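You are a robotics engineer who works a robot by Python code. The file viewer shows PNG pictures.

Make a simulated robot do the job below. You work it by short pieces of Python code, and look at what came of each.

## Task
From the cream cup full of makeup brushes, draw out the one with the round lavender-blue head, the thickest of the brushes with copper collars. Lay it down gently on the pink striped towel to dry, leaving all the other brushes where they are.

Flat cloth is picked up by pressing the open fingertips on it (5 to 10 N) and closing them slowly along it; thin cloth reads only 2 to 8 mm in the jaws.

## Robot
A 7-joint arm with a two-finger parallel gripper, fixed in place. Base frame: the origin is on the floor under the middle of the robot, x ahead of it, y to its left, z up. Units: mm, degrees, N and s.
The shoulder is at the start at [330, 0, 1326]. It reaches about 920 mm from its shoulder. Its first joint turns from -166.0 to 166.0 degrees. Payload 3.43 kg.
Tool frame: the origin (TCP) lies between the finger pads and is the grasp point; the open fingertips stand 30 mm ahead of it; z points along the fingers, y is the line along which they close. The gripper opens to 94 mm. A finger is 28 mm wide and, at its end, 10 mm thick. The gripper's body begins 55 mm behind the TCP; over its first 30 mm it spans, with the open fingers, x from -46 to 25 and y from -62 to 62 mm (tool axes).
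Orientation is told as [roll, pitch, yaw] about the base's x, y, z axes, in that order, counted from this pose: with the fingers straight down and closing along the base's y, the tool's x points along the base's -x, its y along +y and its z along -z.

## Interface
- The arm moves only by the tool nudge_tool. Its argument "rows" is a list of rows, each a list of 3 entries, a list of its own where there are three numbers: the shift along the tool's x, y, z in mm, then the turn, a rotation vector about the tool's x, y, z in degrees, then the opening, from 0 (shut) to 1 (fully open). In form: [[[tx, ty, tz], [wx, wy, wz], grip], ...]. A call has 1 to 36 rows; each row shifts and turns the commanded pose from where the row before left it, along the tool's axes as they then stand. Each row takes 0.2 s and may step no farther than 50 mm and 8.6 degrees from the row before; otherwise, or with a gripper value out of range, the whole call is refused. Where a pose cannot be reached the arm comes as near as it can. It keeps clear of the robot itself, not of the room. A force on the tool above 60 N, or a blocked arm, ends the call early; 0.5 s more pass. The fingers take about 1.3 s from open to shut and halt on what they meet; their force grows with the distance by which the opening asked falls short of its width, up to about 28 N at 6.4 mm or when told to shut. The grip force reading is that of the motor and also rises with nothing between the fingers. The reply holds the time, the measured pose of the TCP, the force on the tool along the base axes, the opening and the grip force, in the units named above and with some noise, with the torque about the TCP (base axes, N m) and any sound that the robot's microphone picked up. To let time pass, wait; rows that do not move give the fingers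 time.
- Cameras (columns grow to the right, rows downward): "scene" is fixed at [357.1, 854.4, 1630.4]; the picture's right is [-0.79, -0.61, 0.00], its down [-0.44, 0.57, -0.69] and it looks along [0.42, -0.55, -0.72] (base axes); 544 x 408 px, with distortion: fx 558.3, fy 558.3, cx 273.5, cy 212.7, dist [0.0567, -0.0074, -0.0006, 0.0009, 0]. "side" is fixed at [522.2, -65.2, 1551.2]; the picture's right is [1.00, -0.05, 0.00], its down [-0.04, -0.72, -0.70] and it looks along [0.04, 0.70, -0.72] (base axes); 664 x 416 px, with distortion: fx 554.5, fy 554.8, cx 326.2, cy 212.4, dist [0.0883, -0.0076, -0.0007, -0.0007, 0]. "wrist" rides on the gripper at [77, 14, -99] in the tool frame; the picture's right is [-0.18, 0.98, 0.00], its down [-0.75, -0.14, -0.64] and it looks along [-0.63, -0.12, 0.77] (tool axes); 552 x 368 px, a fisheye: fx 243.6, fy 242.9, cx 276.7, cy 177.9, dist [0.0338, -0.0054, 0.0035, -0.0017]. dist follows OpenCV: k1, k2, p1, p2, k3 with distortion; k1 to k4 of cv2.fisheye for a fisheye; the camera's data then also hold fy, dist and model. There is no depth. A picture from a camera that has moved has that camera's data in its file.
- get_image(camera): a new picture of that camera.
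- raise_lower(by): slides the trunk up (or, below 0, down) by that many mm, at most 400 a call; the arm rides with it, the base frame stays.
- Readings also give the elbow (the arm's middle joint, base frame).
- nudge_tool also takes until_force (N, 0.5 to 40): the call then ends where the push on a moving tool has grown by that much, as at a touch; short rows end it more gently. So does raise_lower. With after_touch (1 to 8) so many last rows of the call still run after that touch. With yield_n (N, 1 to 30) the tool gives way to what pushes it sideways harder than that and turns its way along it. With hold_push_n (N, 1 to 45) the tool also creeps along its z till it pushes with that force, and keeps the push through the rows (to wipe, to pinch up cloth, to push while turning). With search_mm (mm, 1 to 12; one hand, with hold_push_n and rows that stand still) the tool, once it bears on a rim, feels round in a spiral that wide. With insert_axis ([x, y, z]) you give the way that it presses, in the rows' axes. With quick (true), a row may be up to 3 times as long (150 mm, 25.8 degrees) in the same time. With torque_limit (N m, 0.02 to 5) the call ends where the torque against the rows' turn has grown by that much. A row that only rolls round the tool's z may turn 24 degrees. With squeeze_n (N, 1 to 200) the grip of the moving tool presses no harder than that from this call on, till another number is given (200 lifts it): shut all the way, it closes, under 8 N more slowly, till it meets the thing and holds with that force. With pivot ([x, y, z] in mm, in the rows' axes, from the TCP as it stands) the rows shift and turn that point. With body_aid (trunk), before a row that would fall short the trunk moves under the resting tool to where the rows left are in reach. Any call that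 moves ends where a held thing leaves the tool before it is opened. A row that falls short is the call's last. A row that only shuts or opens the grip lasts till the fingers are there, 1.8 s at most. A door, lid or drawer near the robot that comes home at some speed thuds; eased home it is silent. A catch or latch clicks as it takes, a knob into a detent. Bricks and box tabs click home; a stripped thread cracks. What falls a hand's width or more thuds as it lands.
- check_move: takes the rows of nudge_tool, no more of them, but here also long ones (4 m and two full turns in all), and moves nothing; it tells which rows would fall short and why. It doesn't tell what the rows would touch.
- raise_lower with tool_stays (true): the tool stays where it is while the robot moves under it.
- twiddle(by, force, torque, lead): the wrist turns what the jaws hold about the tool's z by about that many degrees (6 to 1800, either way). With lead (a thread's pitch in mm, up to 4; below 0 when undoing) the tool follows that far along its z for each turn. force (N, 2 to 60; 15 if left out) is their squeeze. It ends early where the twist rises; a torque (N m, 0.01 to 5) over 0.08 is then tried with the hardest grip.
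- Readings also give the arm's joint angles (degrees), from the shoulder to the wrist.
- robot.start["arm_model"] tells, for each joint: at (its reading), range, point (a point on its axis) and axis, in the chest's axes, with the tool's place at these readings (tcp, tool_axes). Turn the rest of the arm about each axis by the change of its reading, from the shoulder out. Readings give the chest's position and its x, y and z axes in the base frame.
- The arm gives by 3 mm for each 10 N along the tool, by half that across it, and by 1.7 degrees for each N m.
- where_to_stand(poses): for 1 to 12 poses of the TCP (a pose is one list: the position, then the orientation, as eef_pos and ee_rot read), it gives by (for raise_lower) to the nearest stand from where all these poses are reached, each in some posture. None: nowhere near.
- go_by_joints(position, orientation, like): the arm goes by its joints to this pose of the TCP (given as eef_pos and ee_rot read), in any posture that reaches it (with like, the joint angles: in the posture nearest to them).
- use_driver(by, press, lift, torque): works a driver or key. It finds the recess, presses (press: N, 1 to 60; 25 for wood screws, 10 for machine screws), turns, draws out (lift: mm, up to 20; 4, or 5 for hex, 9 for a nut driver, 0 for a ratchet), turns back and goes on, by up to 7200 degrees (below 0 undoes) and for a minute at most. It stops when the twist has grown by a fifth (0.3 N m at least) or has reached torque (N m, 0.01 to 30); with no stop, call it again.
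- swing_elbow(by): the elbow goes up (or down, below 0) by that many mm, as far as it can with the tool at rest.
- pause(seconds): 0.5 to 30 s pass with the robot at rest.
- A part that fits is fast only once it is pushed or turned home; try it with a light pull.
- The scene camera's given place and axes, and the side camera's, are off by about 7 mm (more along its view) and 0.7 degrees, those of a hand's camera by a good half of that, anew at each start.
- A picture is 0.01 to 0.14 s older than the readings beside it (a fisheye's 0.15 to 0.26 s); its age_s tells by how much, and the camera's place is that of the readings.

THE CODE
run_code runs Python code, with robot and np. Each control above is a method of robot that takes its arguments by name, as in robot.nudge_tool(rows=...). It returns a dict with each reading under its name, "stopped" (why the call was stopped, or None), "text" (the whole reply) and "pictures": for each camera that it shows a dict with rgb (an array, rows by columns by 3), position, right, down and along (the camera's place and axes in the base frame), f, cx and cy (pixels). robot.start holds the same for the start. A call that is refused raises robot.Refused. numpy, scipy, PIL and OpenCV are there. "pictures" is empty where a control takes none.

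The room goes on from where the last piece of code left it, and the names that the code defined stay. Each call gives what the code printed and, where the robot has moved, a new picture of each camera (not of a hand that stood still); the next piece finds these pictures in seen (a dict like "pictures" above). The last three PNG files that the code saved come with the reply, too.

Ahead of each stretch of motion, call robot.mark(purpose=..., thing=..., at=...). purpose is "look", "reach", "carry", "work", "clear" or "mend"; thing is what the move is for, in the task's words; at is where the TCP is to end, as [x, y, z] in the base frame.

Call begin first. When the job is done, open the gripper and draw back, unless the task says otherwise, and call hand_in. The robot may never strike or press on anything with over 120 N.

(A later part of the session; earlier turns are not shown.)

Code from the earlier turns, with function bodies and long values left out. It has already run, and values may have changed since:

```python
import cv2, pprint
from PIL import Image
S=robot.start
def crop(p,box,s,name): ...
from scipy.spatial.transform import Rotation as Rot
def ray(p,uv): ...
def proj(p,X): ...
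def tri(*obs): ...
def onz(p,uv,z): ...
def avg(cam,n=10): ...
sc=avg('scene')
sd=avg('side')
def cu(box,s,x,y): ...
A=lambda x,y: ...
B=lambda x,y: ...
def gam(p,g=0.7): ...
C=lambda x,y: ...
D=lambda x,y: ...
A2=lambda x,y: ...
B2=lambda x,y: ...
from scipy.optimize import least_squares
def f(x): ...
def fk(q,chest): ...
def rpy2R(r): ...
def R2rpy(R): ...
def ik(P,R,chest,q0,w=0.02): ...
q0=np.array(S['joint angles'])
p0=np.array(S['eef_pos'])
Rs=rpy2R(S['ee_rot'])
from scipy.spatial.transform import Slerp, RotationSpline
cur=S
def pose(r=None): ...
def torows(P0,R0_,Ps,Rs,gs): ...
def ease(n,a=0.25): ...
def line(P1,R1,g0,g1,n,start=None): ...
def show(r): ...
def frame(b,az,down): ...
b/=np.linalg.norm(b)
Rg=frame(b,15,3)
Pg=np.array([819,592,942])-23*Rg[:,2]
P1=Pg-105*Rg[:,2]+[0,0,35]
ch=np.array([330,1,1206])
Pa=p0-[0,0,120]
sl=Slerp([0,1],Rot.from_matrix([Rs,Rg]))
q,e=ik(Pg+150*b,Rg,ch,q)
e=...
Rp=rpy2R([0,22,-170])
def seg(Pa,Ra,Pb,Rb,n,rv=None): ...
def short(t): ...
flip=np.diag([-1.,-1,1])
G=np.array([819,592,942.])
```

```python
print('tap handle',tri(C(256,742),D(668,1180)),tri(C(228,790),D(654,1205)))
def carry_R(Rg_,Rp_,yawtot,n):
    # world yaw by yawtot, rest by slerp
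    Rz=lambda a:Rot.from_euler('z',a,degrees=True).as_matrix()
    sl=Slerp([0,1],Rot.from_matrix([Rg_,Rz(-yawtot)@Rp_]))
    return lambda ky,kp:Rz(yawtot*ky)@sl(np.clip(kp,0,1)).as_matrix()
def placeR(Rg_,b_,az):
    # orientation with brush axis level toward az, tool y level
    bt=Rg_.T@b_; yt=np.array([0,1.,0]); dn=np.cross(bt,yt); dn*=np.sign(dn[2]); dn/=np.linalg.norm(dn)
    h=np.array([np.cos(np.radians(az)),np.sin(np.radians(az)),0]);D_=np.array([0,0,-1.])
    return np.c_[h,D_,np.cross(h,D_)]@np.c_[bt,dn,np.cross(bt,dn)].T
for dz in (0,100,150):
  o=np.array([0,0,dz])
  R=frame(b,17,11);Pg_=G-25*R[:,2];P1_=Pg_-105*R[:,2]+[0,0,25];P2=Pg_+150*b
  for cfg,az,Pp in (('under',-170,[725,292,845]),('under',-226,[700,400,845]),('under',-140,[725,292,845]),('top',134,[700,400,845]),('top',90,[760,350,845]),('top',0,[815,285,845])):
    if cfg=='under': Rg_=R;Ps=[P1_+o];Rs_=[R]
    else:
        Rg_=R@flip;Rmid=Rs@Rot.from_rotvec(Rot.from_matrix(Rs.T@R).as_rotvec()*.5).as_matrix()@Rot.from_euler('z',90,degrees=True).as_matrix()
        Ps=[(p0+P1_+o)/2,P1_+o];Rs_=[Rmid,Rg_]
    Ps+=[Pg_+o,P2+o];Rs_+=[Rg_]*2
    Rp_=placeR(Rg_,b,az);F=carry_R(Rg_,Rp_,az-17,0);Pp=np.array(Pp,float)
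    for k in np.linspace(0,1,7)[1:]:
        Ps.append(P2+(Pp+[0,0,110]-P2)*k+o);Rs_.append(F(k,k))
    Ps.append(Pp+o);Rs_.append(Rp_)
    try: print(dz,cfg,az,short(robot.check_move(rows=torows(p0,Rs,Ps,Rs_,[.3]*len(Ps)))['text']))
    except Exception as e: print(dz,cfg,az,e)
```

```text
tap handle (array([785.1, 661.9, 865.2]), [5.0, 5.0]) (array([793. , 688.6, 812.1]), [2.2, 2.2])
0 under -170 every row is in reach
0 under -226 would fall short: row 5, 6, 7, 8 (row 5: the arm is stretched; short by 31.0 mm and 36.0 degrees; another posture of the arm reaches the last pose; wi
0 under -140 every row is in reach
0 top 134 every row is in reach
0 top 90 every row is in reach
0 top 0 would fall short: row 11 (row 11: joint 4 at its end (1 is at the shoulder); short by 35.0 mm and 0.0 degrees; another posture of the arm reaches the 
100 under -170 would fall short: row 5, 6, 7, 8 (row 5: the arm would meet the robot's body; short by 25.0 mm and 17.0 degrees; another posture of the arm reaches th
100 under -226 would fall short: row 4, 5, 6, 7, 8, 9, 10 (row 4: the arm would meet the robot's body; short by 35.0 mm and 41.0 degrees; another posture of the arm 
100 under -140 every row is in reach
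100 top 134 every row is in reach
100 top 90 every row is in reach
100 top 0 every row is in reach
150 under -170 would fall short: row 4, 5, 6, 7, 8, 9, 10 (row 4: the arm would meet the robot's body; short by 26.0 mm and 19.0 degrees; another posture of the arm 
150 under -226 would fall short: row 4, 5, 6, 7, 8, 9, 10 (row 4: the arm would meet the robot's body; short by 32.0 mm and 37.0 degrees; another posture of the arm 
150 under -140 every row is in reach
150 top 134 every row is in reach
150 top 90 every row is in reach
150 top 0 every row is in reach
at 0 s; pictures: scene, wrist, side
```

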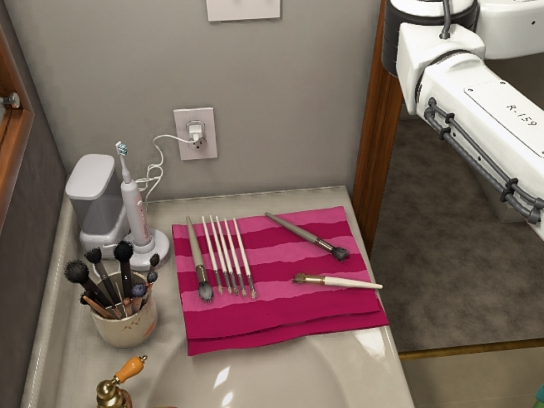

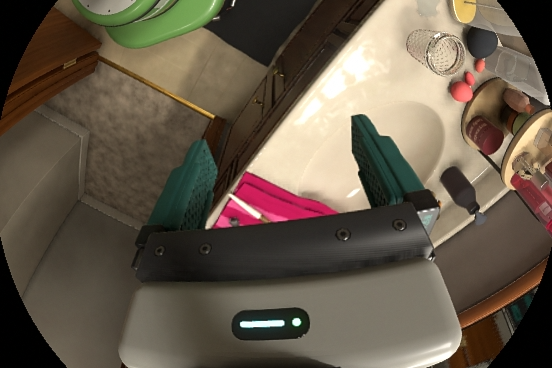

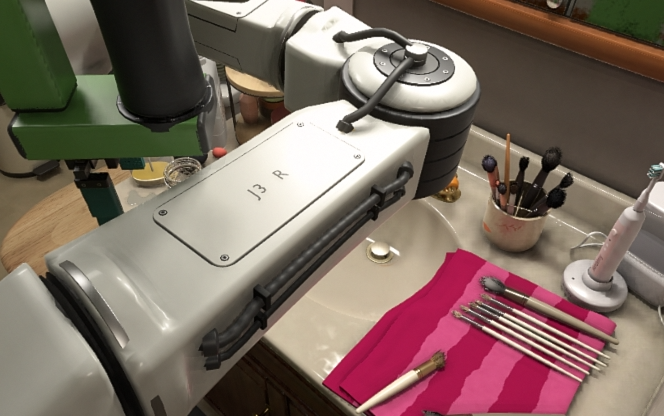

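```python
Rg=frame(b,16,10)@flip
Pg=G-25*Rg[:,2];P1=Pg-100*Rg[:,2]+[0,0,30]
print(Pg,P1,Rg.round(2))
for P in (Pg,Pg+[15,10,-15],P1): print(robot.where_to_stand(poses=[list(P)+list(R2rpy(Rg))])['text'])
def wayin(Pa,Ra,n=32):
    s=ease(n,0.2);sl=Slerp([0,1],Rot.from_matrix([Ra,Rg@flip]))
    Ps=[Pa+(P1-Pa)*k for k in s]
    Rs_=[sl(min(k,1)).as_matrix()@Rot.from_euler('z',180*k,degrees=True).as_matrix() for k in s]
    return Ps,Rs_,1+(0.32-1)*s
for dz in (0,90):
    Pa=p0-[0,0,dz];Ps,Rs_,gs=wayin(Pa,Rs);rows=torows(Pa,Rs,Ps,Rs_,gs)
    print(dz,max(np.linalg.norm(r[1]) for r in rows),robot.check_move(rows=rows)['text'])
    q=q0;ch=np.array([330,1,1326-dz])
    for i,(P,R) in enumerate(zip(Ps+[Pg],Rs_+[Rg])):
        q,e=ik(P,R,ch,q)
        if i%4==0: print(q.round(),round(e,1),(P+R@[-122,0,-85]).round())
```

```text
[795.33355073 585.21375487 946.34120444] [700.66775365 558.06877437 993.70602221] [[ 0.14  0.29  0.95]
 [ 0.12 -0.95  0.27]
 [ 0.98  0.08 -0.17]]
by: -300.0
by: -300.0
by: -100.0
0 6.637718282663101 every row is in reach
[-40.  86. -88. 107. -93.  94. -32.] 0.0 [ 422.  422. 1199.]
[-39.  88. -91. 105. -98.  96. -20.] 0.0 [ 443.  401. 1201.]
[ -38.   89.  -95.  103. -106.   99.    0.] 0.0 [ 458.  373. 1192.]
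[ -38.   89.  -98.  100. -117.  102.   20.] 0.0 [ 461.  359. 1158.]
[ -37.   87. -101.   96. -130.  103.   40.] 0.0 [ 468.  364. 1100.]
[ -36.   84. -104.   92. -145.  103.   60.] 0.0 [ 490.  392. 1027.]
[ -35.   79. -106.   86. -161.  101.   80.] 0.0 [532. 442. 954.]
[ -40.   82. -118.   74. -164.   93.  110.] 0.0 [585. 501. 901.]
[ -49.   74. -124.   36. -164.   66.  117.] 0.0 [697. 547. 841.]
90 6.637718282663101 every row is in reach
[-40.  86. -88. 107. -93.  94. -32.] 0.0 [ 422.  422. 1109.]
[-39.  89. -90. 105. -97.  96. -20.] 0.0 [ 443.  401. 1120.]
[ -38.   91.  -93.  103. -104.  100.   -0.] 0.0 [ 458.  373. 1124.]
[ -37.   92.  -96.  100. -113.  103.   19.] 0.0 [ 461.  359. 1103.]
[ -36.   92.  -98.   98. -125.  105.   39.] 0.0 [ 468.  364. 1059.]
[ -35.   90. -101.   95. -139.  105.   58.] 0.0 [490. 392. 999.]
[ -33.   87. -102.   91. -155.  104.   77.] 0.0 [532. 442. 939.]
[ -34.   87. -109.   85. -164.   98.  101.] 0.0 [585. 501. 897.]
[ -40.   84. -119.   57. -164.   76.  111.] 0.0 [697. 547. 841.]
at 0 s; pictures: scene, wrist, side
```

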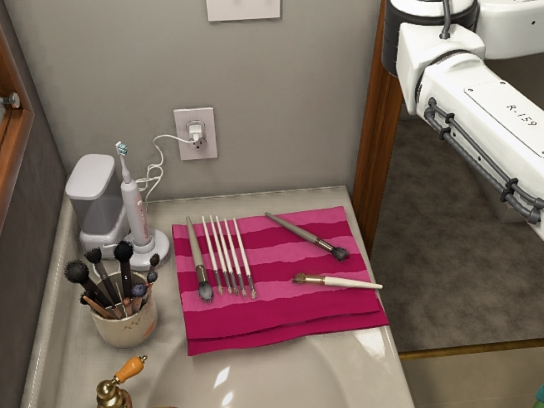

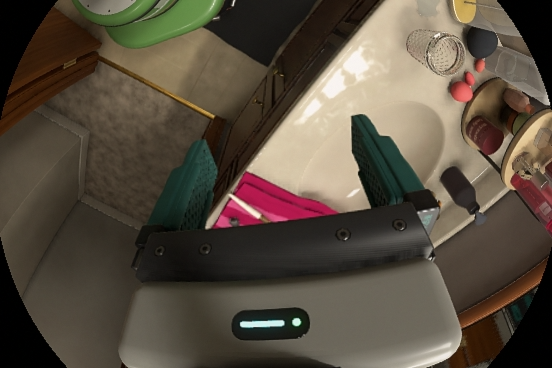

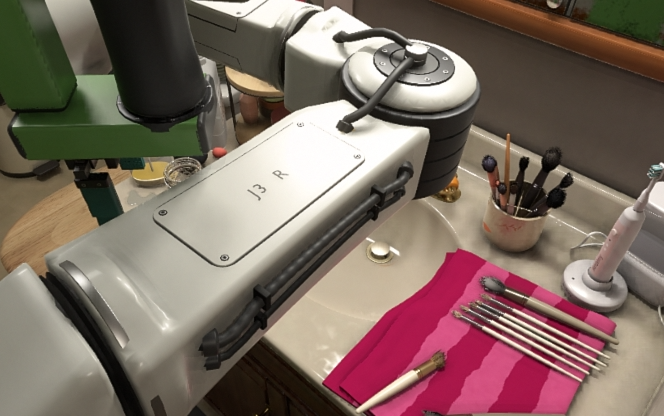

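```python
P1=Pg-100*Rg[:,2]+[0,0,38]
Pa=p0-[0,0,120];Ps,Rs_,gs=wayin(Pa,Rs,30)
t=robot.check_move(rows=torows(Pa,Rs,Ps+[Pg,Pg+[10,8,-12],Pg+150*b],Rs_+[Rg]*3,list(gs)+[.3]*3))['text'];print(t)
if 'every row' in t:
    robot.mark(purpose='reach',thing='lavender-blue brush',at=P1.round().tolist())
    cur=robot.raise_lower(by=-120);show(cur)
    Pa,Ra=pose();Ps,Rs_,gs=wayin(Pa,Ra,30)
    cur=robot.nudge_tool(rows=torows(Pa,Ra,Ps,Rs_,gs));show(cur)
    r1=cur;w1=avg('wrist');sc1=avg('scene');sd1=avg('side')
    print({a:v for a,v in w1.items() if a!='rgb'})
    crop(gam(w1),(0,0,552,368),2,'a.png')
```

```text
every row is in reach
{'stopped': None, 'time_s': 2.1, 'eef_pos': [298.2, 423.3, 993.1], 'ee_rot': [0.0, 0.0, 0.1], 'ft_force': [-0.2, -0.2, 0.1], 'ft_torque': [-0.02, -0.02, 0.0], 'gripper_width': 93.8, 'grasp_force': 0.1, 'joint angles': [-40.2, 86.3, -87.6, 107.1, -92.8, 93.3, -33.0], 'elbow': [588.7, 269.0, 1182.3], 'trunk travel left (down, up)': [-401.0, 209.0], 'chest position': [330.6, 0.4, 1203.2]}
{'stopped': None, 'time_s': 8.7, 'eef_pos': [700.9, 557.2, 1002.1], 'ee_rot': [23.3, 79.1, -140.3], 'ft_force': [-1.0, -0.9, 0.2], 'ft_torque': [0.0, -0.03, 0.0], 'gripper_width': 29.7, 'grasp_force': 0.0, 'joint angles': [-34.6, 92.7, -112.4, 84.1, -161.1, 96.3, 109.2], 'elbow': [613.3, 237.4, 1214.8], "joints allow a turn about the tool's z of": [60.0, 0.0], 'trunk travel left (down, up)': [-401.0, 209.0], 'chest position': [330.1, 1.1, 1212.6]}
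{'position': array([ 623. ,  526.2, 1095.6]), 'right': array([ 0.2566, -0.9605, -0.1078]), 'down': array([-0.7593, -0.1313, -0.6373]), 'along': array([ 0.598 ,  0.2454, -0.7631]), 'f': 243.6, 'cx': 276.7, 'cy': 177.9, 'fy': 242.9, 'dist': array([ 0.0338, -0.0054,  0.0035, -0.0017]), 'model': 'fisheye', 'age_s': 0.193}
at 9 s; pictures: scene, wrist, side, a.png
```

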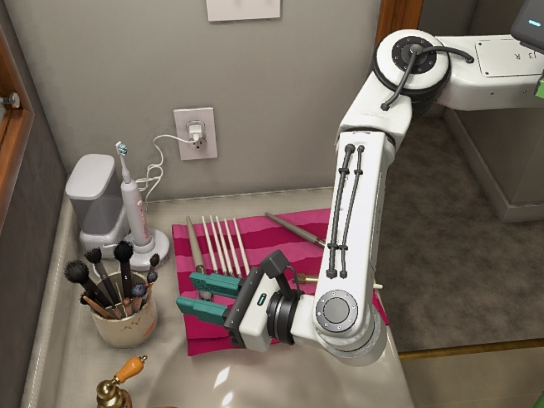

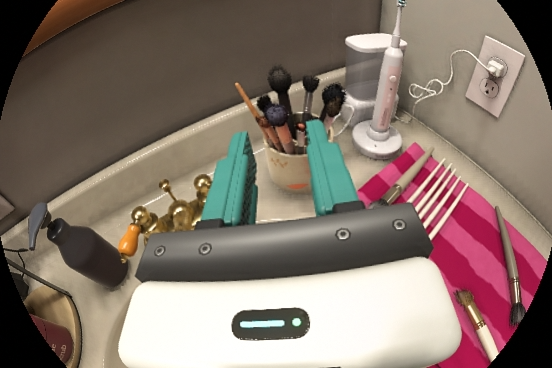

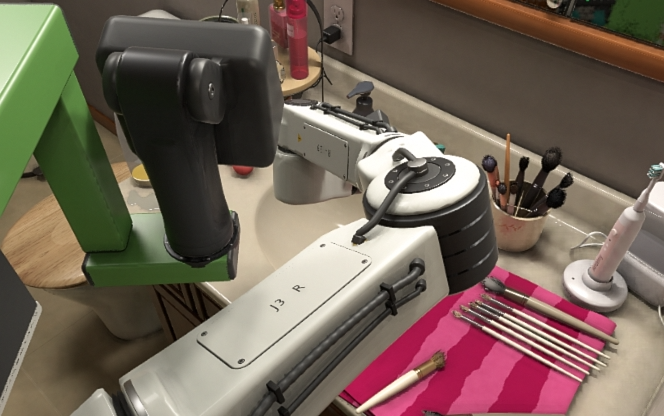

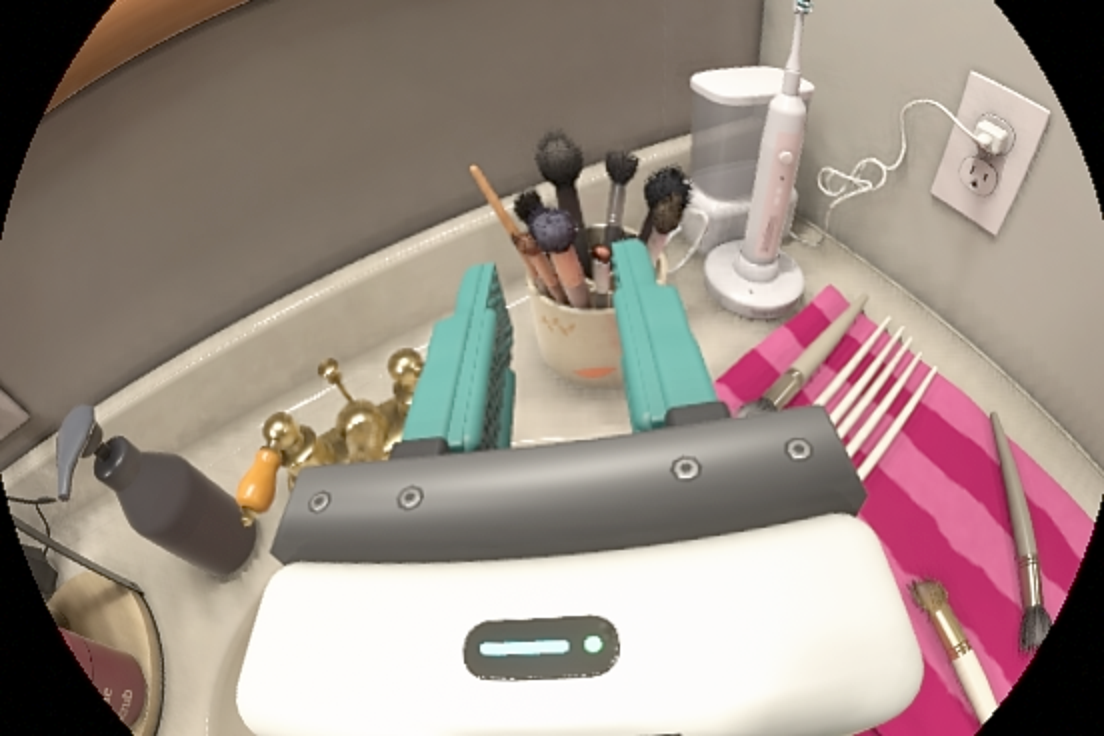

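```python
def grid(p,box,s,name,pts=None,g=0.8):
    im=Image.fromarray(gam(p,g)).crop(box);im=np.array(im.resize((im.width*s,im.height*s),Image.LANCZOS))
    if pts is not None:
        for u in proj(p,pts):
            c=((u-box[:2]+.5)*s-.5).round().astype(int);cv2.circle(im,(int(c[0]),int(c[1])),3,(0,255,0),-1)
    Image.fromarray(im).save(name)
grid(w1,(225,55,355,185),8,'a.png')
Pc,Rc=pose()
tips=np.array([Pc+Rc@[x,y,30] for x in(12,-12) for y in(15,-15,25,-25)])
grid(sc1,(160,240,310,360),7,'b.png',tips)
grid(w1,(225,100,355,200),8,'c.png',tips)
```

```text
at 9 s; pictures: a.png, b.png, c.png
```

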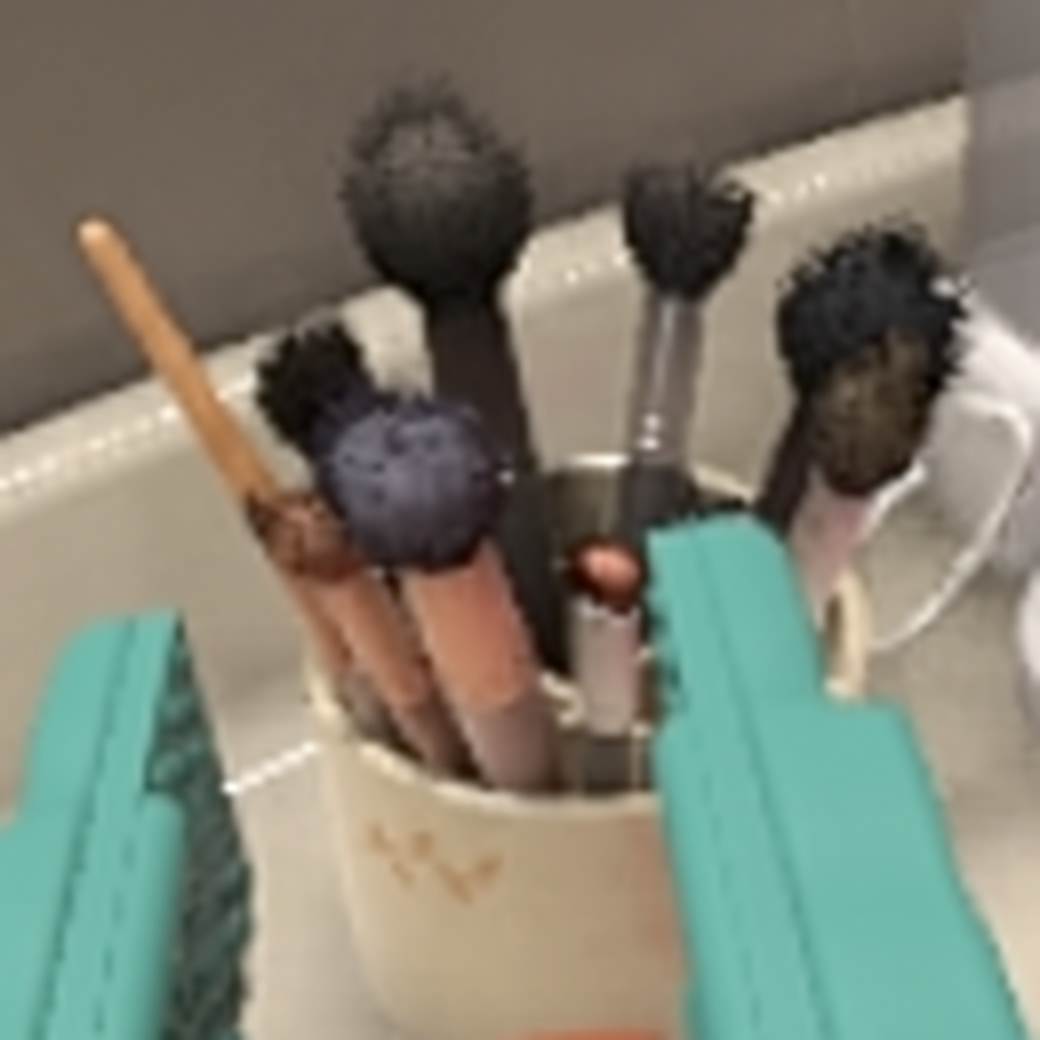

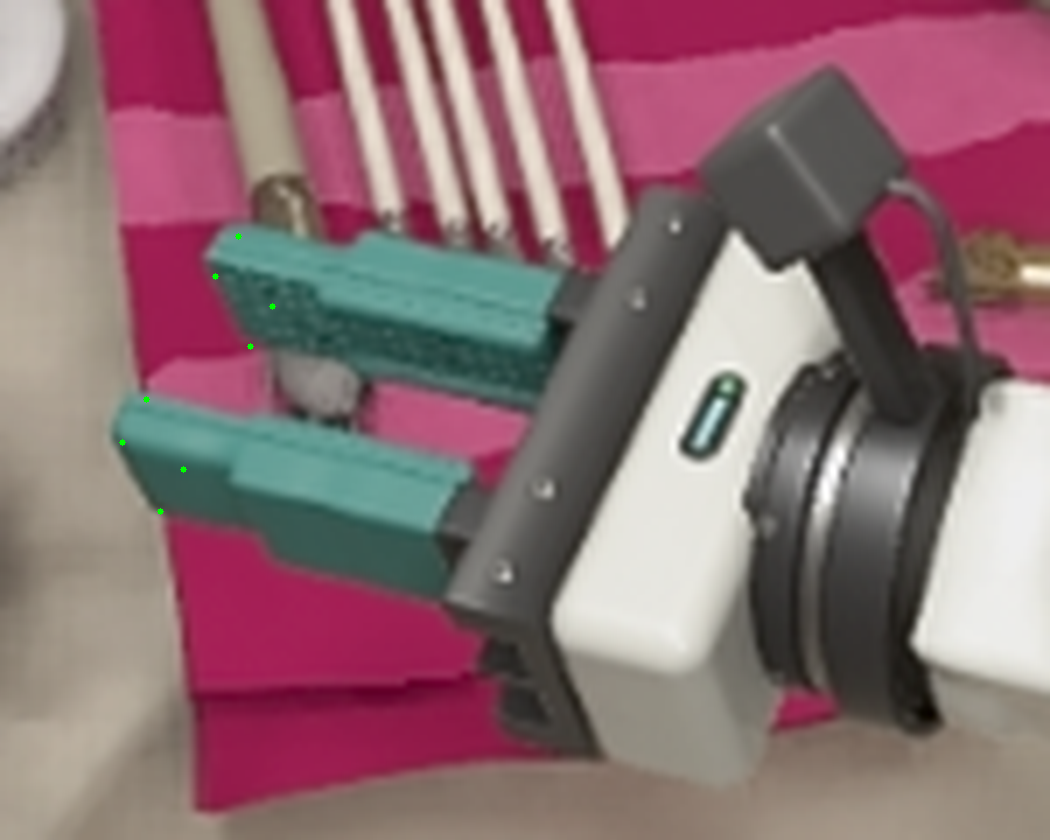

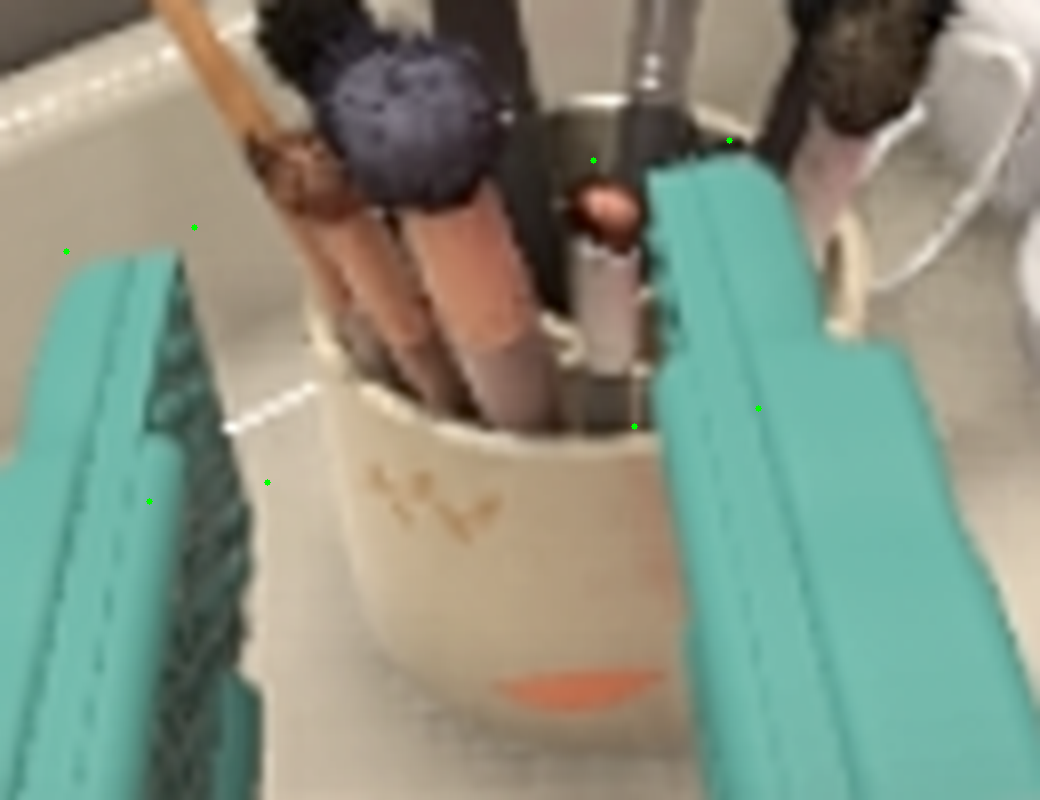

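```python
grid(w1,(380,130,552,350),5,'a.png')
grid(sc,(170,195,400,320),5,'b.png')
grid(sd,(340,260,640,416),4,'c.png')
```

```text
at 9 s; pictures: a.png, b.png, c.png
```

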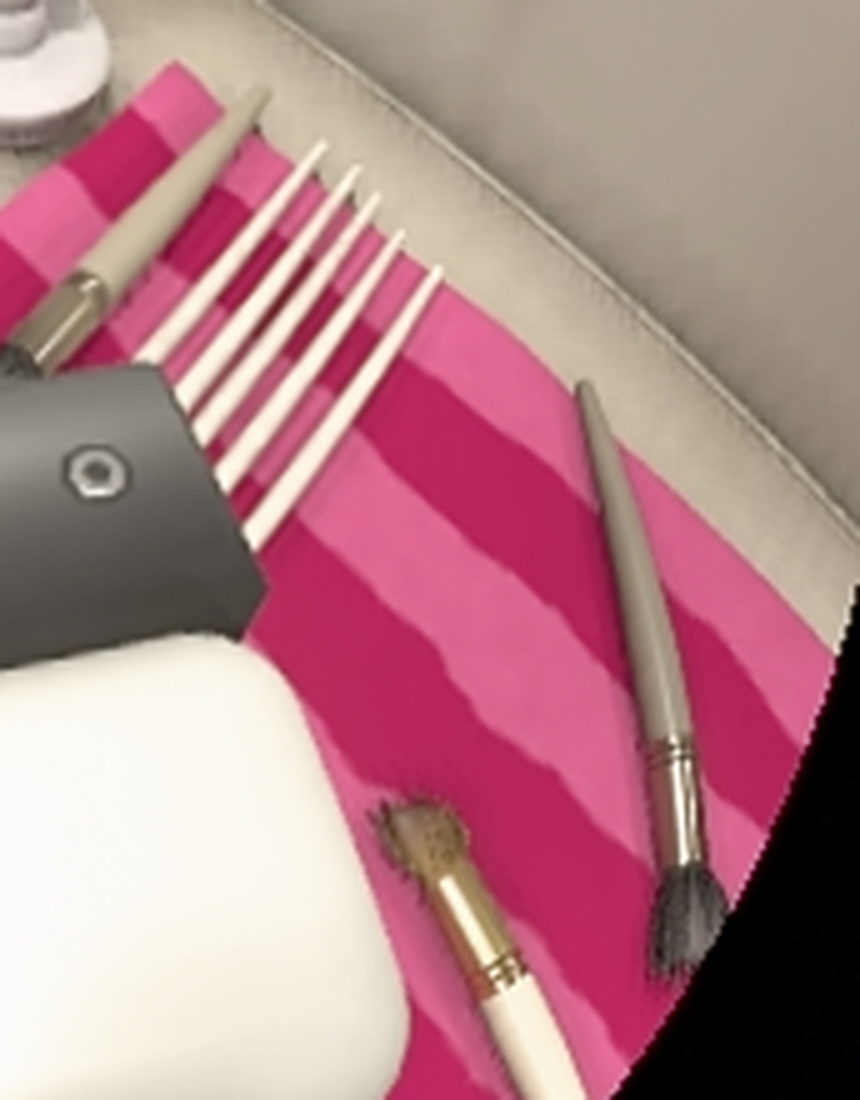

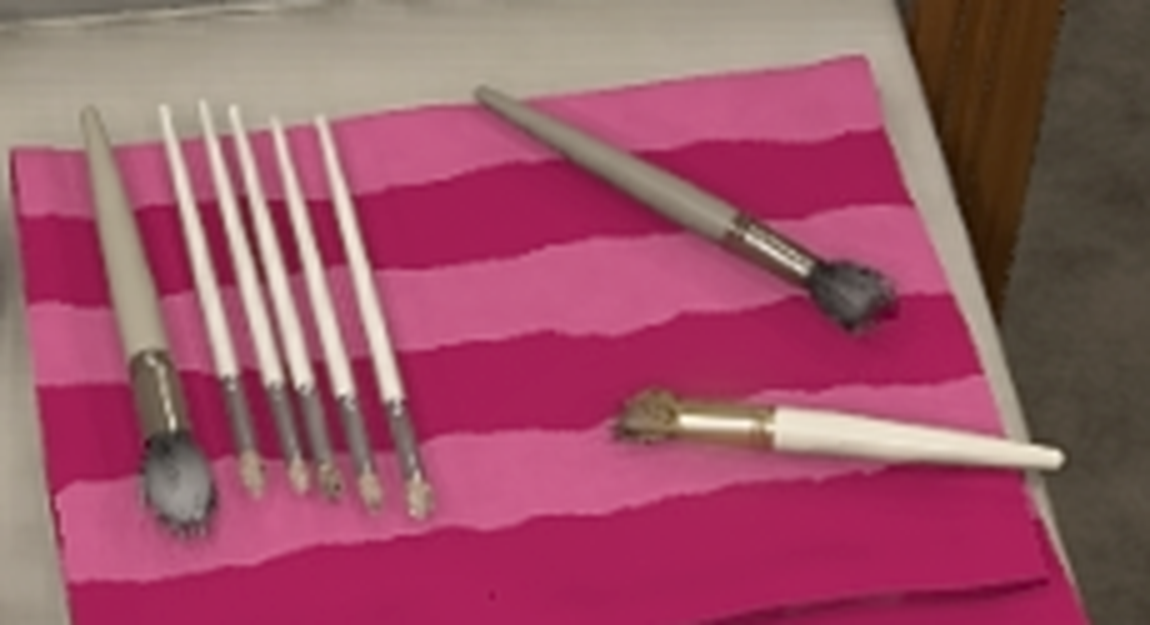

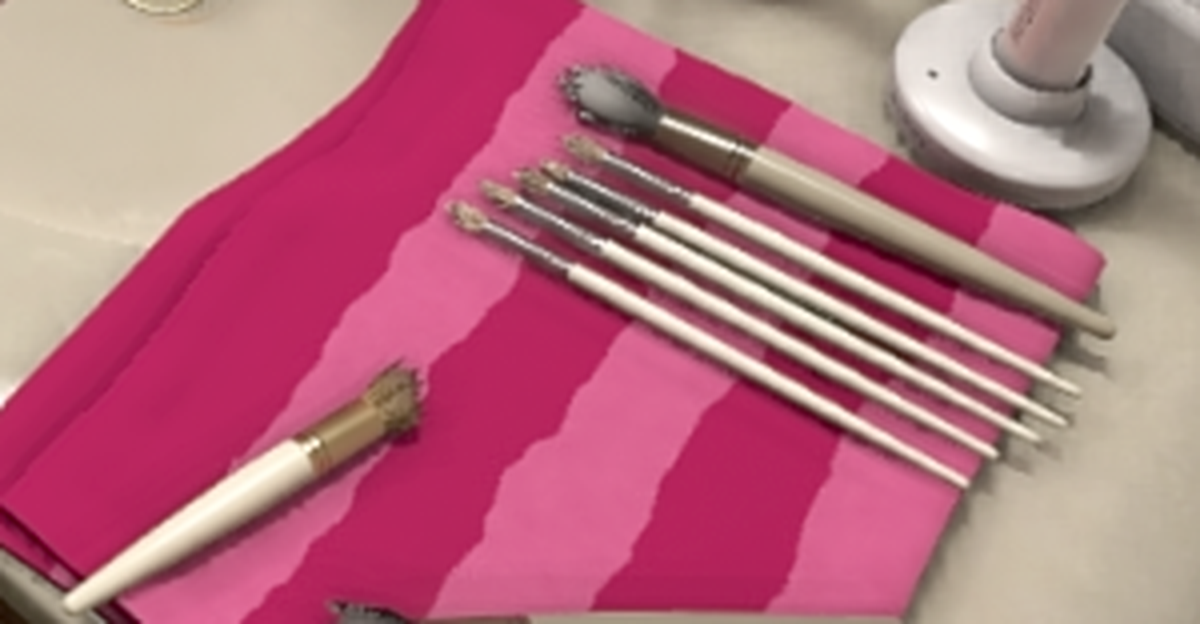

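```python
def mk(name,o,s): return lambda x,y:(name,cu(o,s,x,y))
a1=mk('sc',(50,220),7);b1=mk('sd',(460,120),7);a2=mk('sc',(105,250),13);b2=mk('sd',(470,140),13)
a3=mk('sc',(170,195),5);b3=mk('sd',(340,260),4);wa=mk('w1',(225,55),8);wb=mk('w1',(380,130),5);wc=mk('w1',(0,0),2)
a4=mk('sc',(160,240),7);wd=mk('w1',(225,100),8)
F={'lav':[a2(445,522),b2(252,310),wa(410,482)],
'wood':[a1(243,540),b1(339,98),wa(92,232)],
'biggrey':[a1(188,362),b1(643,275),wa(436,198)],
'fan':[a1(305,250),b1(748,425),wa(686,230)],
'bigblk':[a1(515,220),b1(672,545),wa(870,320)],
'olive':[a2(648,128),b2(573,637),wa(868,415)],
'pink':[a2(550,450),b2(357,560),wa(607,575)],
'peach':[a2(283,672),wa(312,535)],
'grey':[a2(613,350),b2(418,628)],
'colend':[a2(405,700),b2(300,595),wa(488,678)],
'peachcol':[a2(322,815),wa(405,685)],
'gtip':[a3(91,110),b3(1110,330),wb(265,93)],
't1':[a3(165,108),b3(1078,391),wb(323,145)],'t2':[a3(204,103),b3(1068,423),wb(357,169)],'t3':[a3(235,108),b3(1038,440),wb(377,196)],'t4':[a3(276,120),b3(996,455),wb(401,233)],'t5':[a3(321,119),b3(965,484),wb(439,269)],
'dtip':[a3(481,93),wb(584,385)],'dcol':[a3(735,225),wb(671,745)],
'wcol':[a3(776,428),b3(303,456),wb(508,987)],'whead':[a3(650,416),b3(398,395),wb(425,838)],'wtip':[a3(1059,459),b3(72,604)],
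'gcol':[a3(148,358),b3(750,165),wb(92,290)],'tc':[a3(12,150),wb(175,62)],
't5col':[a3(393,402),b3(570,270)]}
# features fixed to the hand (tool frame)
H={'led':[a4(730,385),wc(593,644)],'s1':[a4(503,571),wc(320,501)],'s2':[a4(543,488),wc(410,497)],'s3':[a4(638,298),wc(686,468)],'s4':[a4(676,225),wc(798,449)],
'fR':[a4(205,258),wd(648,176)],'fL':[a4(135,393),wd(180,252)]}
cams={'sc':sc,'sd':sd,'w1':w1};hand={'w1':pose(r1)}
def adj(name,x):
    p=dict(cams[name])
    if name in('sc','sd'):
        d=x[:6] if name=='sc' else x[6:12];t=d[:3];R=Rot.from_rotvec(np.radians(d[3:])).as_matrix()
    else:
        Rh=hand[name][1];d=x[12:18];t=Rh@d[:3];R=Rot.from_rotvec(Rh@np.radians(d[3:])).as_matrix()
    p['position']=p['position']+t
    for k in('right','down','along'):p[k]=R@p[k]
    return p
def BA():
    fn=list(F);hn=list(H);Ph,Rh=hand['w1']
    X0=[tri(*[(cams[c],uv) for c,uv in F[n]])[0] for n in fn]+[Rh.T@(tri(*[(cams[c],uv) for c,uv in H[n]])[0]-Ph) for n in hn]
    def res(x):
        cs={c:adj(c,x) for c in cams};X=x[18:].reshape(-1,3);r=[]
        for i,n in enumerate(fn):
            for c,uv in F[n]: r+=list((proj(cs[c],X[i])[0]-uv)/(0.5 if c[0]=='s' else .7))
        T=dict(zip(hn,X[len(fn):]))
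        for n in hn:
            for c,uv in H[n]: r+=list((proj(cs[c],Ph+Rh@T[n])[0]-uv)/0.5)
        for a,b_ in(('s1','s4'),('s2','s3'),('fL','fR')): r+=list((T[a]*[1,-1,1]-T[b_])/0.4)
        r+=[(T['fL'][2]-30)/1.,(T['fL'][0]-10.5)/1.5]
        r+=list(x[:18]/np.array([5,5,5,.5,.5,.5]*2+[2.5,2.5,2.5,.3,.3,.3]))
        return np.array(r)
    s=least_squares(res,np.r_[np.zeros(18),np.ravel(X0)],loss='soft_l1')
    X=s.x[18:].reshape(-1,3);print(s.x[:18].round(2),np.sqrt(np.mean(s.fun**2)))
    cs={c:adj(c,s.x) for c in cams}
    for n,x in zip(fn+hn,X): print(n,x.round(1),[np.round(np.linalg.norm(proj(cs[c],x)[0]-uv),1) for c,uv in F.get(n,[])])
    return s.x[:18],dict(zip(fn+hn,X)),cs
xc,X,cs=BA()
b=X['lav']-X['colend'];print(np.linalg.norm(b));b/=np.linalg.norm(b);print(b)
```

```text
[ 1.75 -5.83 -2.86  0.21  0.41  0.57 -5.95 -0.39  0.86 -0.38  0.4  -0.18
  2.75 -1.33 -5.7  -0.21  0.13 -0.13] 0.733981939551623
lav [807.2 592.4 959.7] [np.float64(0.2), np.float64(0.4), np.float64(0.3)]
wood [851.3 651.6 970.1] [np.float64(0.2), np.float64(0.5), np.float64(0.3)]
biggrey [921.3 619.8 939.2] [np.float64(0.2), np.float64(0.2), np.float64(0.5)]
fan [935.5 579.  927.6] [np.float64(0.2), np.float64(0.2), np.float64(0.6)]
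bigblk [906.2 542.9 926.9] [np.float64(0.3), np.float64(0.2), np.float64(0.8)]
olive [832.5 537.9 956.6] [np.float64(0.1), np.float64(0.7), np.float64(0.7)]
pink [819.  570.2 938.2] [np.float64(0.4), np.float64(0.2), np.float64(0.8)]
peach [817.3 610.9 942. ] [np.float64(0.2), np.float64(0.3)]
grey [822.7 556.  940.3] [np.float64(0.2), np.float64(0.2)]
colend [824.8 593.  910.4] [np.float64(0.4), np.float64(0.4), np.float64(1.9)]
peachcol [827.8 605.9 901.6] [np.float64(1.3), np.float64(2.5)]
gtip [964.  353.1 809.9] [np.float64(0.1), np.float64(0.0), np.float64(0.3)]
t1 [944.7 331.4 805.9] [np.float64(0.1), np.float64(0.0), np.float64(0.2)]
t2 [935.7 319.1 805.5] [np.float64(0.5), np.float64(0.3), np.float64(0.2)]
t3 [923.3 313.4 805.2] [np.float64(0.1), np.float64(0.0), np.float64(0.2)]
t4 [906.2 308.  805.6] [np.float64(0.2), np.float64(0.0), np.float64(0.3)]
t5 [890.9 297.2 806.9] [np.float64(0.1), np.float64(0.1), np.float64(0.3)]
dtip [848.2 248.2 809.4] [np.float64(0.1), np.float64(0.1)]
dcol [727.4 241.  807.3] [np.float64(0.5), np.float64(0.7)]
wcol [659.1 313.9 813.2] [np.float64(0.4), np.float64(0.3), np.float64(0.3)]
whead [698.3 337.1 811. ] [np.float64(0.1), np.float64(0.2), np.float64(0.2)]
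wtip [571.7 264.  814.6] [np.float64(0.1), np.float64(0.1)]
gcol [857.6 430.4 811. ] [np.float64(0.7), np.float64(0.8), np.float64(0.2)]
tc [973.9 387.6 809.3] [np.float64(0.1), np.float64(0.2)]
t5col [775.9 388.3 807.7] [np.float64(0.5), np.float64(0.4)]
led [ 21.7   6.8 -87. ] []
s1 [ 19.9 -39.3 -61.7] []
s2 [ 19.8 -21.6 -61.7] []
s3 [ 19.8  21.7 -61.7] []
s4 [ 19.9  39.3 -61.8] []
fR [ 9.9 18.3 30.7] []
fL [ 10.  -18.4  30.6] []
52.283949680018836
[-0.33704478 -0.01166403  0.94141636]
at 9 s; pictures: none, as the robot has not moved
```

```python
T=lambda *o:tri(*[(cs[c],uv) for c,uv in o])
print('pinkcol',T(wa(607,718),b2(355,762)),'greycol',T(a2(572,545),b2(432,845)))
pinkcol=T(wa(607,718),b2(355,762))[0];greycol=T(a2(572,545),b2(432,845))[0]
E=X['colend']
# edges of lavender shaft -> planes
def plane(c,u1,u2):
    o,d1=ray(cs[c],u1);_,d2=ray(cs[c],u2);n=np.cross(d1,d2);return o,n/np.linalg.norm(n)
pl=[plane('w1',wa(447,565)[1],wa(517,780)[1]),plane('sd',b2(275,430)[1],b2(318,700)[1]),plane('sc',a2(422,620)[1],a2(395,800)[1])]
N=np.array([n for o,n in pl]);print(np.linalg.svd(N)[2][-1],[round(n@(X['lav']-o),1) for o,n in pl],[round(n@(E-o),1) for o,n in pl])
for az in (15,25,30,35,40):
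    R=frame(b,az,3)@flip;e1=np.cross(R[:,1],b);e1*=np.sign(e1@R[:,2]);M=np.c_[b,R[:,1],e1]
    print(az,'alpha',np.degrees(np.arccos(-b@R[:,2])).round(1),{n:((P-E)@M).round(1).tolist() for n,P in(('peach',X['peach']),('pcol',X['peachcol']),('pink',X['pink']),('pinkcol',pinkcol),('grey',X['grey']),('gcol',greycol))})
pts=[E+b*s for s in range(-10,70,10)]+[X['peach'],X['peachcol'],X['pink'],pinkcol]
grid(cs['sd'],(470,140,540,220),12,'a.png',pts);grid(cs['sc'],(105,250,175,330),12,'b.png',pts);grid(cs['w1'],(245,90,325,170),12,'c.png',pts)
```

```text
pinkcol (array([828.9, 573.7, 900.7]), [1.2, 1.2]) greycol (array([835. , 560.8, 896.7]), [0.3, 0.3])
[-0.31805104  0.00661094  0.94805054] [np.float64(0.9), np.float64(1.0), np.float64(-0.7)] [np.float64(1.7), np.float64(-0.4), np.float64(0.3)]
15 alpha 67.8 {'peach': [32.0, -16.5, 8.5], 'pcol': [-9.5, -12.3, 3.4], 'pink': [28.4, 22.7, -2.4], 'pinkcol': [-10.3, 18.8, -4.7], 'grey': [29.2, 37.5, -2.3], 'gcol': [-16.0, 32.5, -4.1]}
25 alpha 68.9 {'peach': [32.0, -14.7, 11.4], 'pcol': [-9.5, -11.5, 5.6], 'pink': [28.4, 21.9, -6.5], 'pinkcol': [-10.3, 17.6, -8.2], 'grey': [29.2, 36.4, -9.2], 'gcol': [-16.0, 31.2, -10.0]}
30 alpha 69.7 {'peach': [32.0, -13.6, 12.7], 'pcol': [-9.5, -10.9, 6.6], 'pink': [28.4, 21.2, -8.5], 'pinkcol': [-10.3, 16.8, -9.7], 'grey': [29.2, 35.4, -12.5], 'gcol': [-16.0, 30.1, -12.9]}
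35 alpha 70.6 {'peach': [32.0, -12.3, 13.9], 'pcol': [-9.5, -10.3, 7.6], 'pink': [28.4, 20.3, -10.4], 'pinkcol': [-10.3, 15.9, -11.2], 'grey': [29.2, 34.1, -15.7], 'gcol': [-16.0, 28.8, -15.5]}
40 alpha 71.7 {'peach': [32.0, -11.0, 15.0], 'pcol': [-9.5, -9.5, 8.5], 'pink': [28.4, 19.3, -12.2], 'pinkcol': [-10.3, 14.8, -12.6], 'grey': [29.2, 32.6, -18.7], 'gcol': [-16.0, 27.3, -18.1]}
at 9 s; pictures: a.png, b.png, c.png
```

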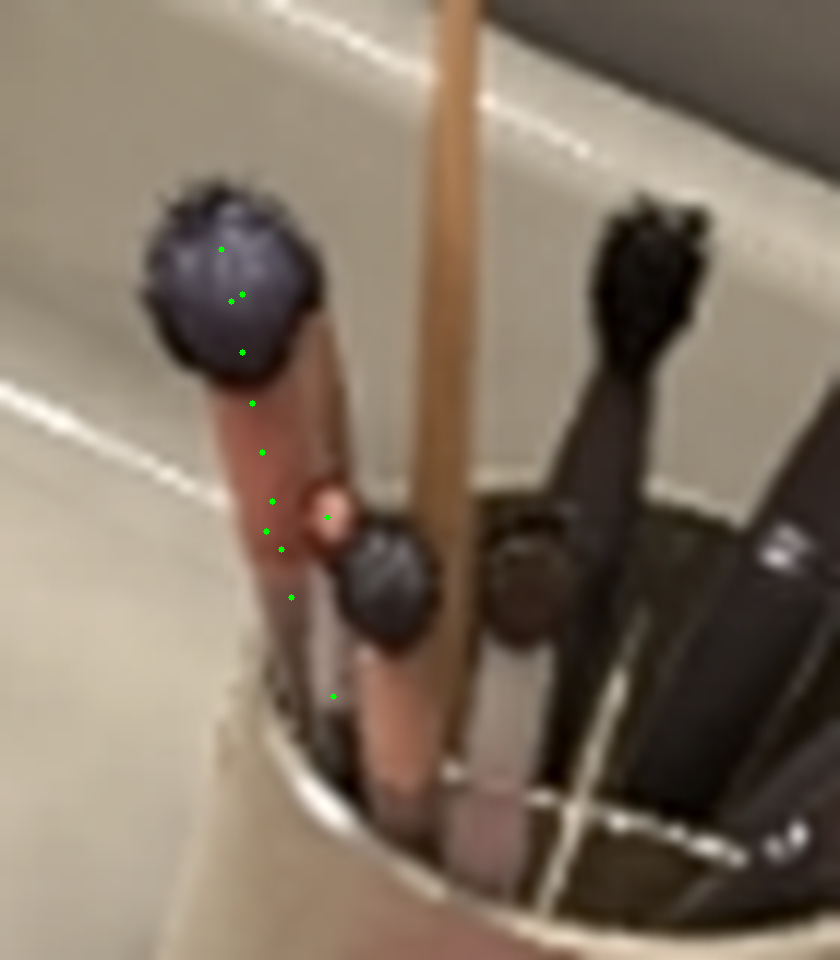

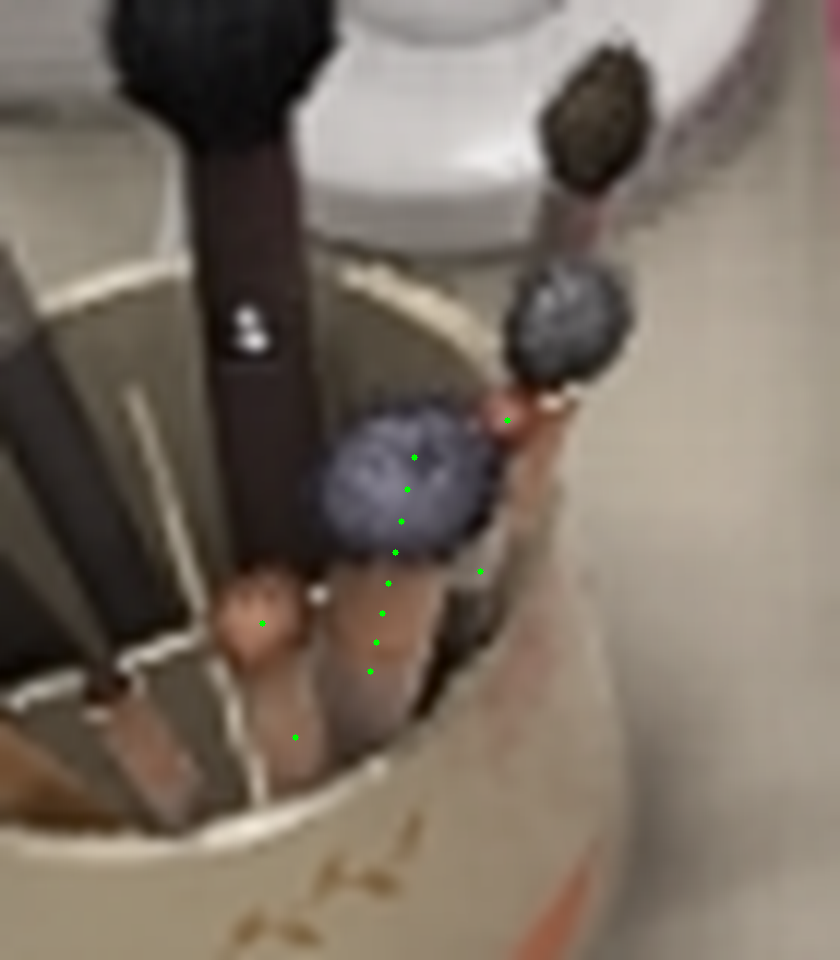

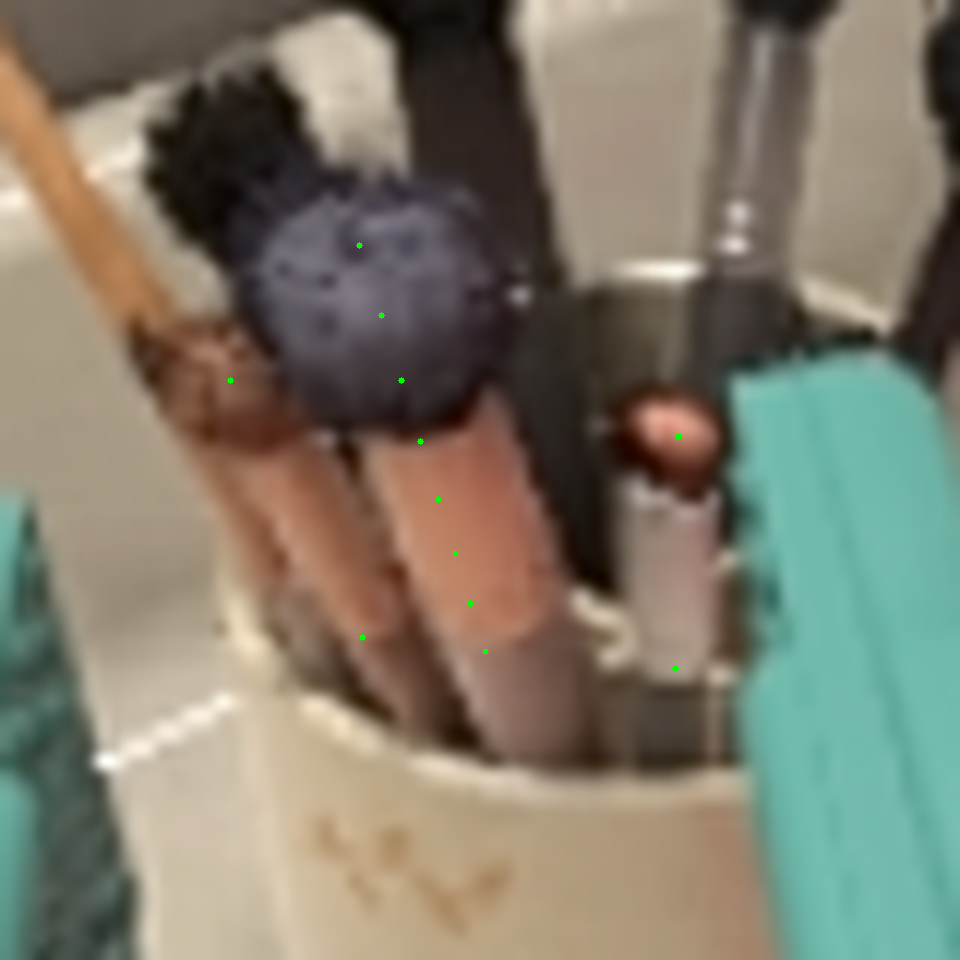

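```python
b=np.array([-0.33,0.003,0.944]);b/=np.linalg.norm(b);E=np.array([824.5,592.2,910.4])
Rg=frame(b,22,3)@flip;G=E+21*b;Pg=G-24.5*Rg[:,2];P2=Pg-30*Rg[:,2];print(G,Pg,P2)
rows=line(P2,Rg,0.32,0.225,9)
Pa,Ra=pose()
t=robot.check_move(rows=torows(Pa,Ra,[P2,Pg,Pg+150*b],[Rg]*3,[.2]*3))['text'];print(t)
if 'every row' in t:
    robot.mark(purpose='reach',thing='lavender-blue brush',at=Pg.round().tolist())
    cur=robot.nudge_tool(rows=rows);show(cur)
    cur=robot.get_image(camera='wrist') if False else cur
    r2=cur;w2=avg('wrist');sc2=avg('scene');sd2=avg('side')
    cams['w2']=w2;hand['w2']=pose(r2);cs['w2']=adj('w2',xc)
    pts=[E+b*s for s in range(-10,70,10)]+[X['peach'],X['peachcol'],X['pink'],pinkcol]
    grid(cs['w2'],(210,40,370,180),7,'a.png',pts)
    grid(sc2,(90,240,230,350),7,'b.png')
    grid(sd2,(420,120,560,260),7,'c.png')
```

```text
[817.57015592 592.26299858 930.22355398] [794.88528298 583.09771498 931.5057849 ] [767.10788754 571.87491874 933.07586359]
would fall short: row 1, 2, 3 (row 1: the arm would meet the robot's body; short by 45.0 mm and 5.0 degrees; another posture of the arm reaches the last pose; with body_aid the robot looks for a place from which the rows are in reach)
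at 9 s; pictures: scene, wrist, side
```

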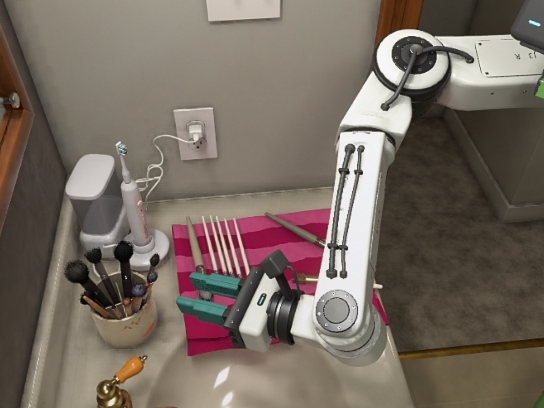

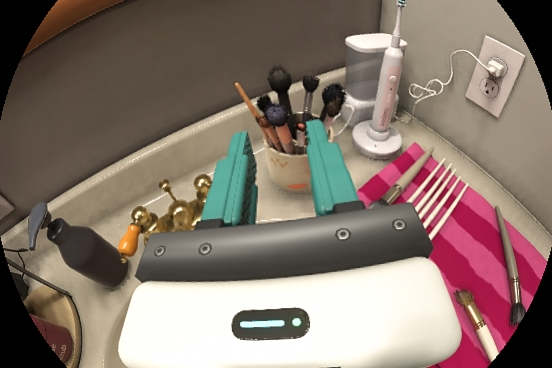

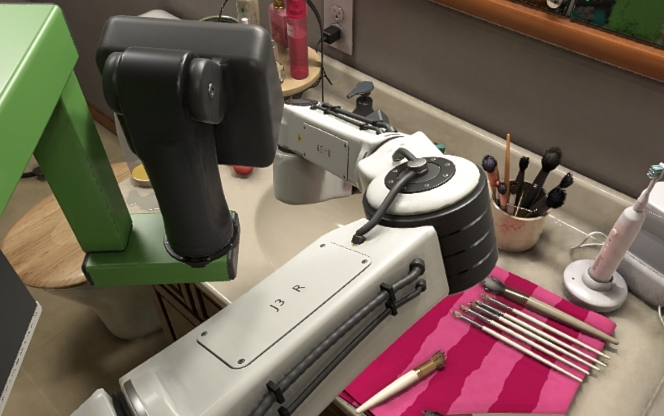

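```python
for dz in (0,60,120):
  for az in (16,22,28):
    out=[]
    for dn in (3,5,7,9,11,14):
        R=frame(b,az,dn)@flip;P=G-24.5*R[:,2]+[0,0,dz]
        t=robot.check_move(rows=torows(Pa,Ra,[P-30*R[:,2],P+5*R[:,2],P+150*b],[R]*3,[.2]*3))['text']
        out.append('ok' if 'every' in t else t[18:t.find('(')]+t[t.find('short by'):t.find('short by')+14])
    print(dz,az,out)
```

```text
0 16 ['row 1, 2, 3 short by 39.0 ', 'row 3 short by 124.0', 'ok', 'ok', 'ok', 'ok']
0 22 ['row 1, 2, 3 short by 45.0 ', 'row 1, 2, 3 short by 28.0 ', 'ok', 'ok', 'ok', 'ok']
0 28 ['row 1, 2, 3 short by 50.0 ', 'row 1, 2, 3 short by 39.0 ', 'row 1, 2, 3 short by 22.0 ', 'row 2 short by 36.0 ', 'ok', 'ok']
60 16 ['row 1, 2, 3 short by 27.0 ', 'row 1, 2, 3 short by 10.0 ', 'ok', 'ok', 'ok', 'ok']
60 22 ['row 1, 2, 3 short by 21.0 ', 'row 2 short by 33.0 ', 'ok', 'ok', 'ok', 'ok']
60 28 ['row 1, 2, 3 short by 20.0 ', 'row 2 short by 37.0 ', 'ok', 'ok', 'ok', 'ok']
120 16 ['row 2 short by 34.0 ', 'ok', 'ok', 'ok', 'ok', 'ok']
120 22 ['ok', 'ok', 'ok', 'ok', 'ok', 'ok']
120 28 ['ok', 'ok', 'ok', 'ok', 'ok', 'ok']
at 9 s; pictures: scene, wrist, side
```

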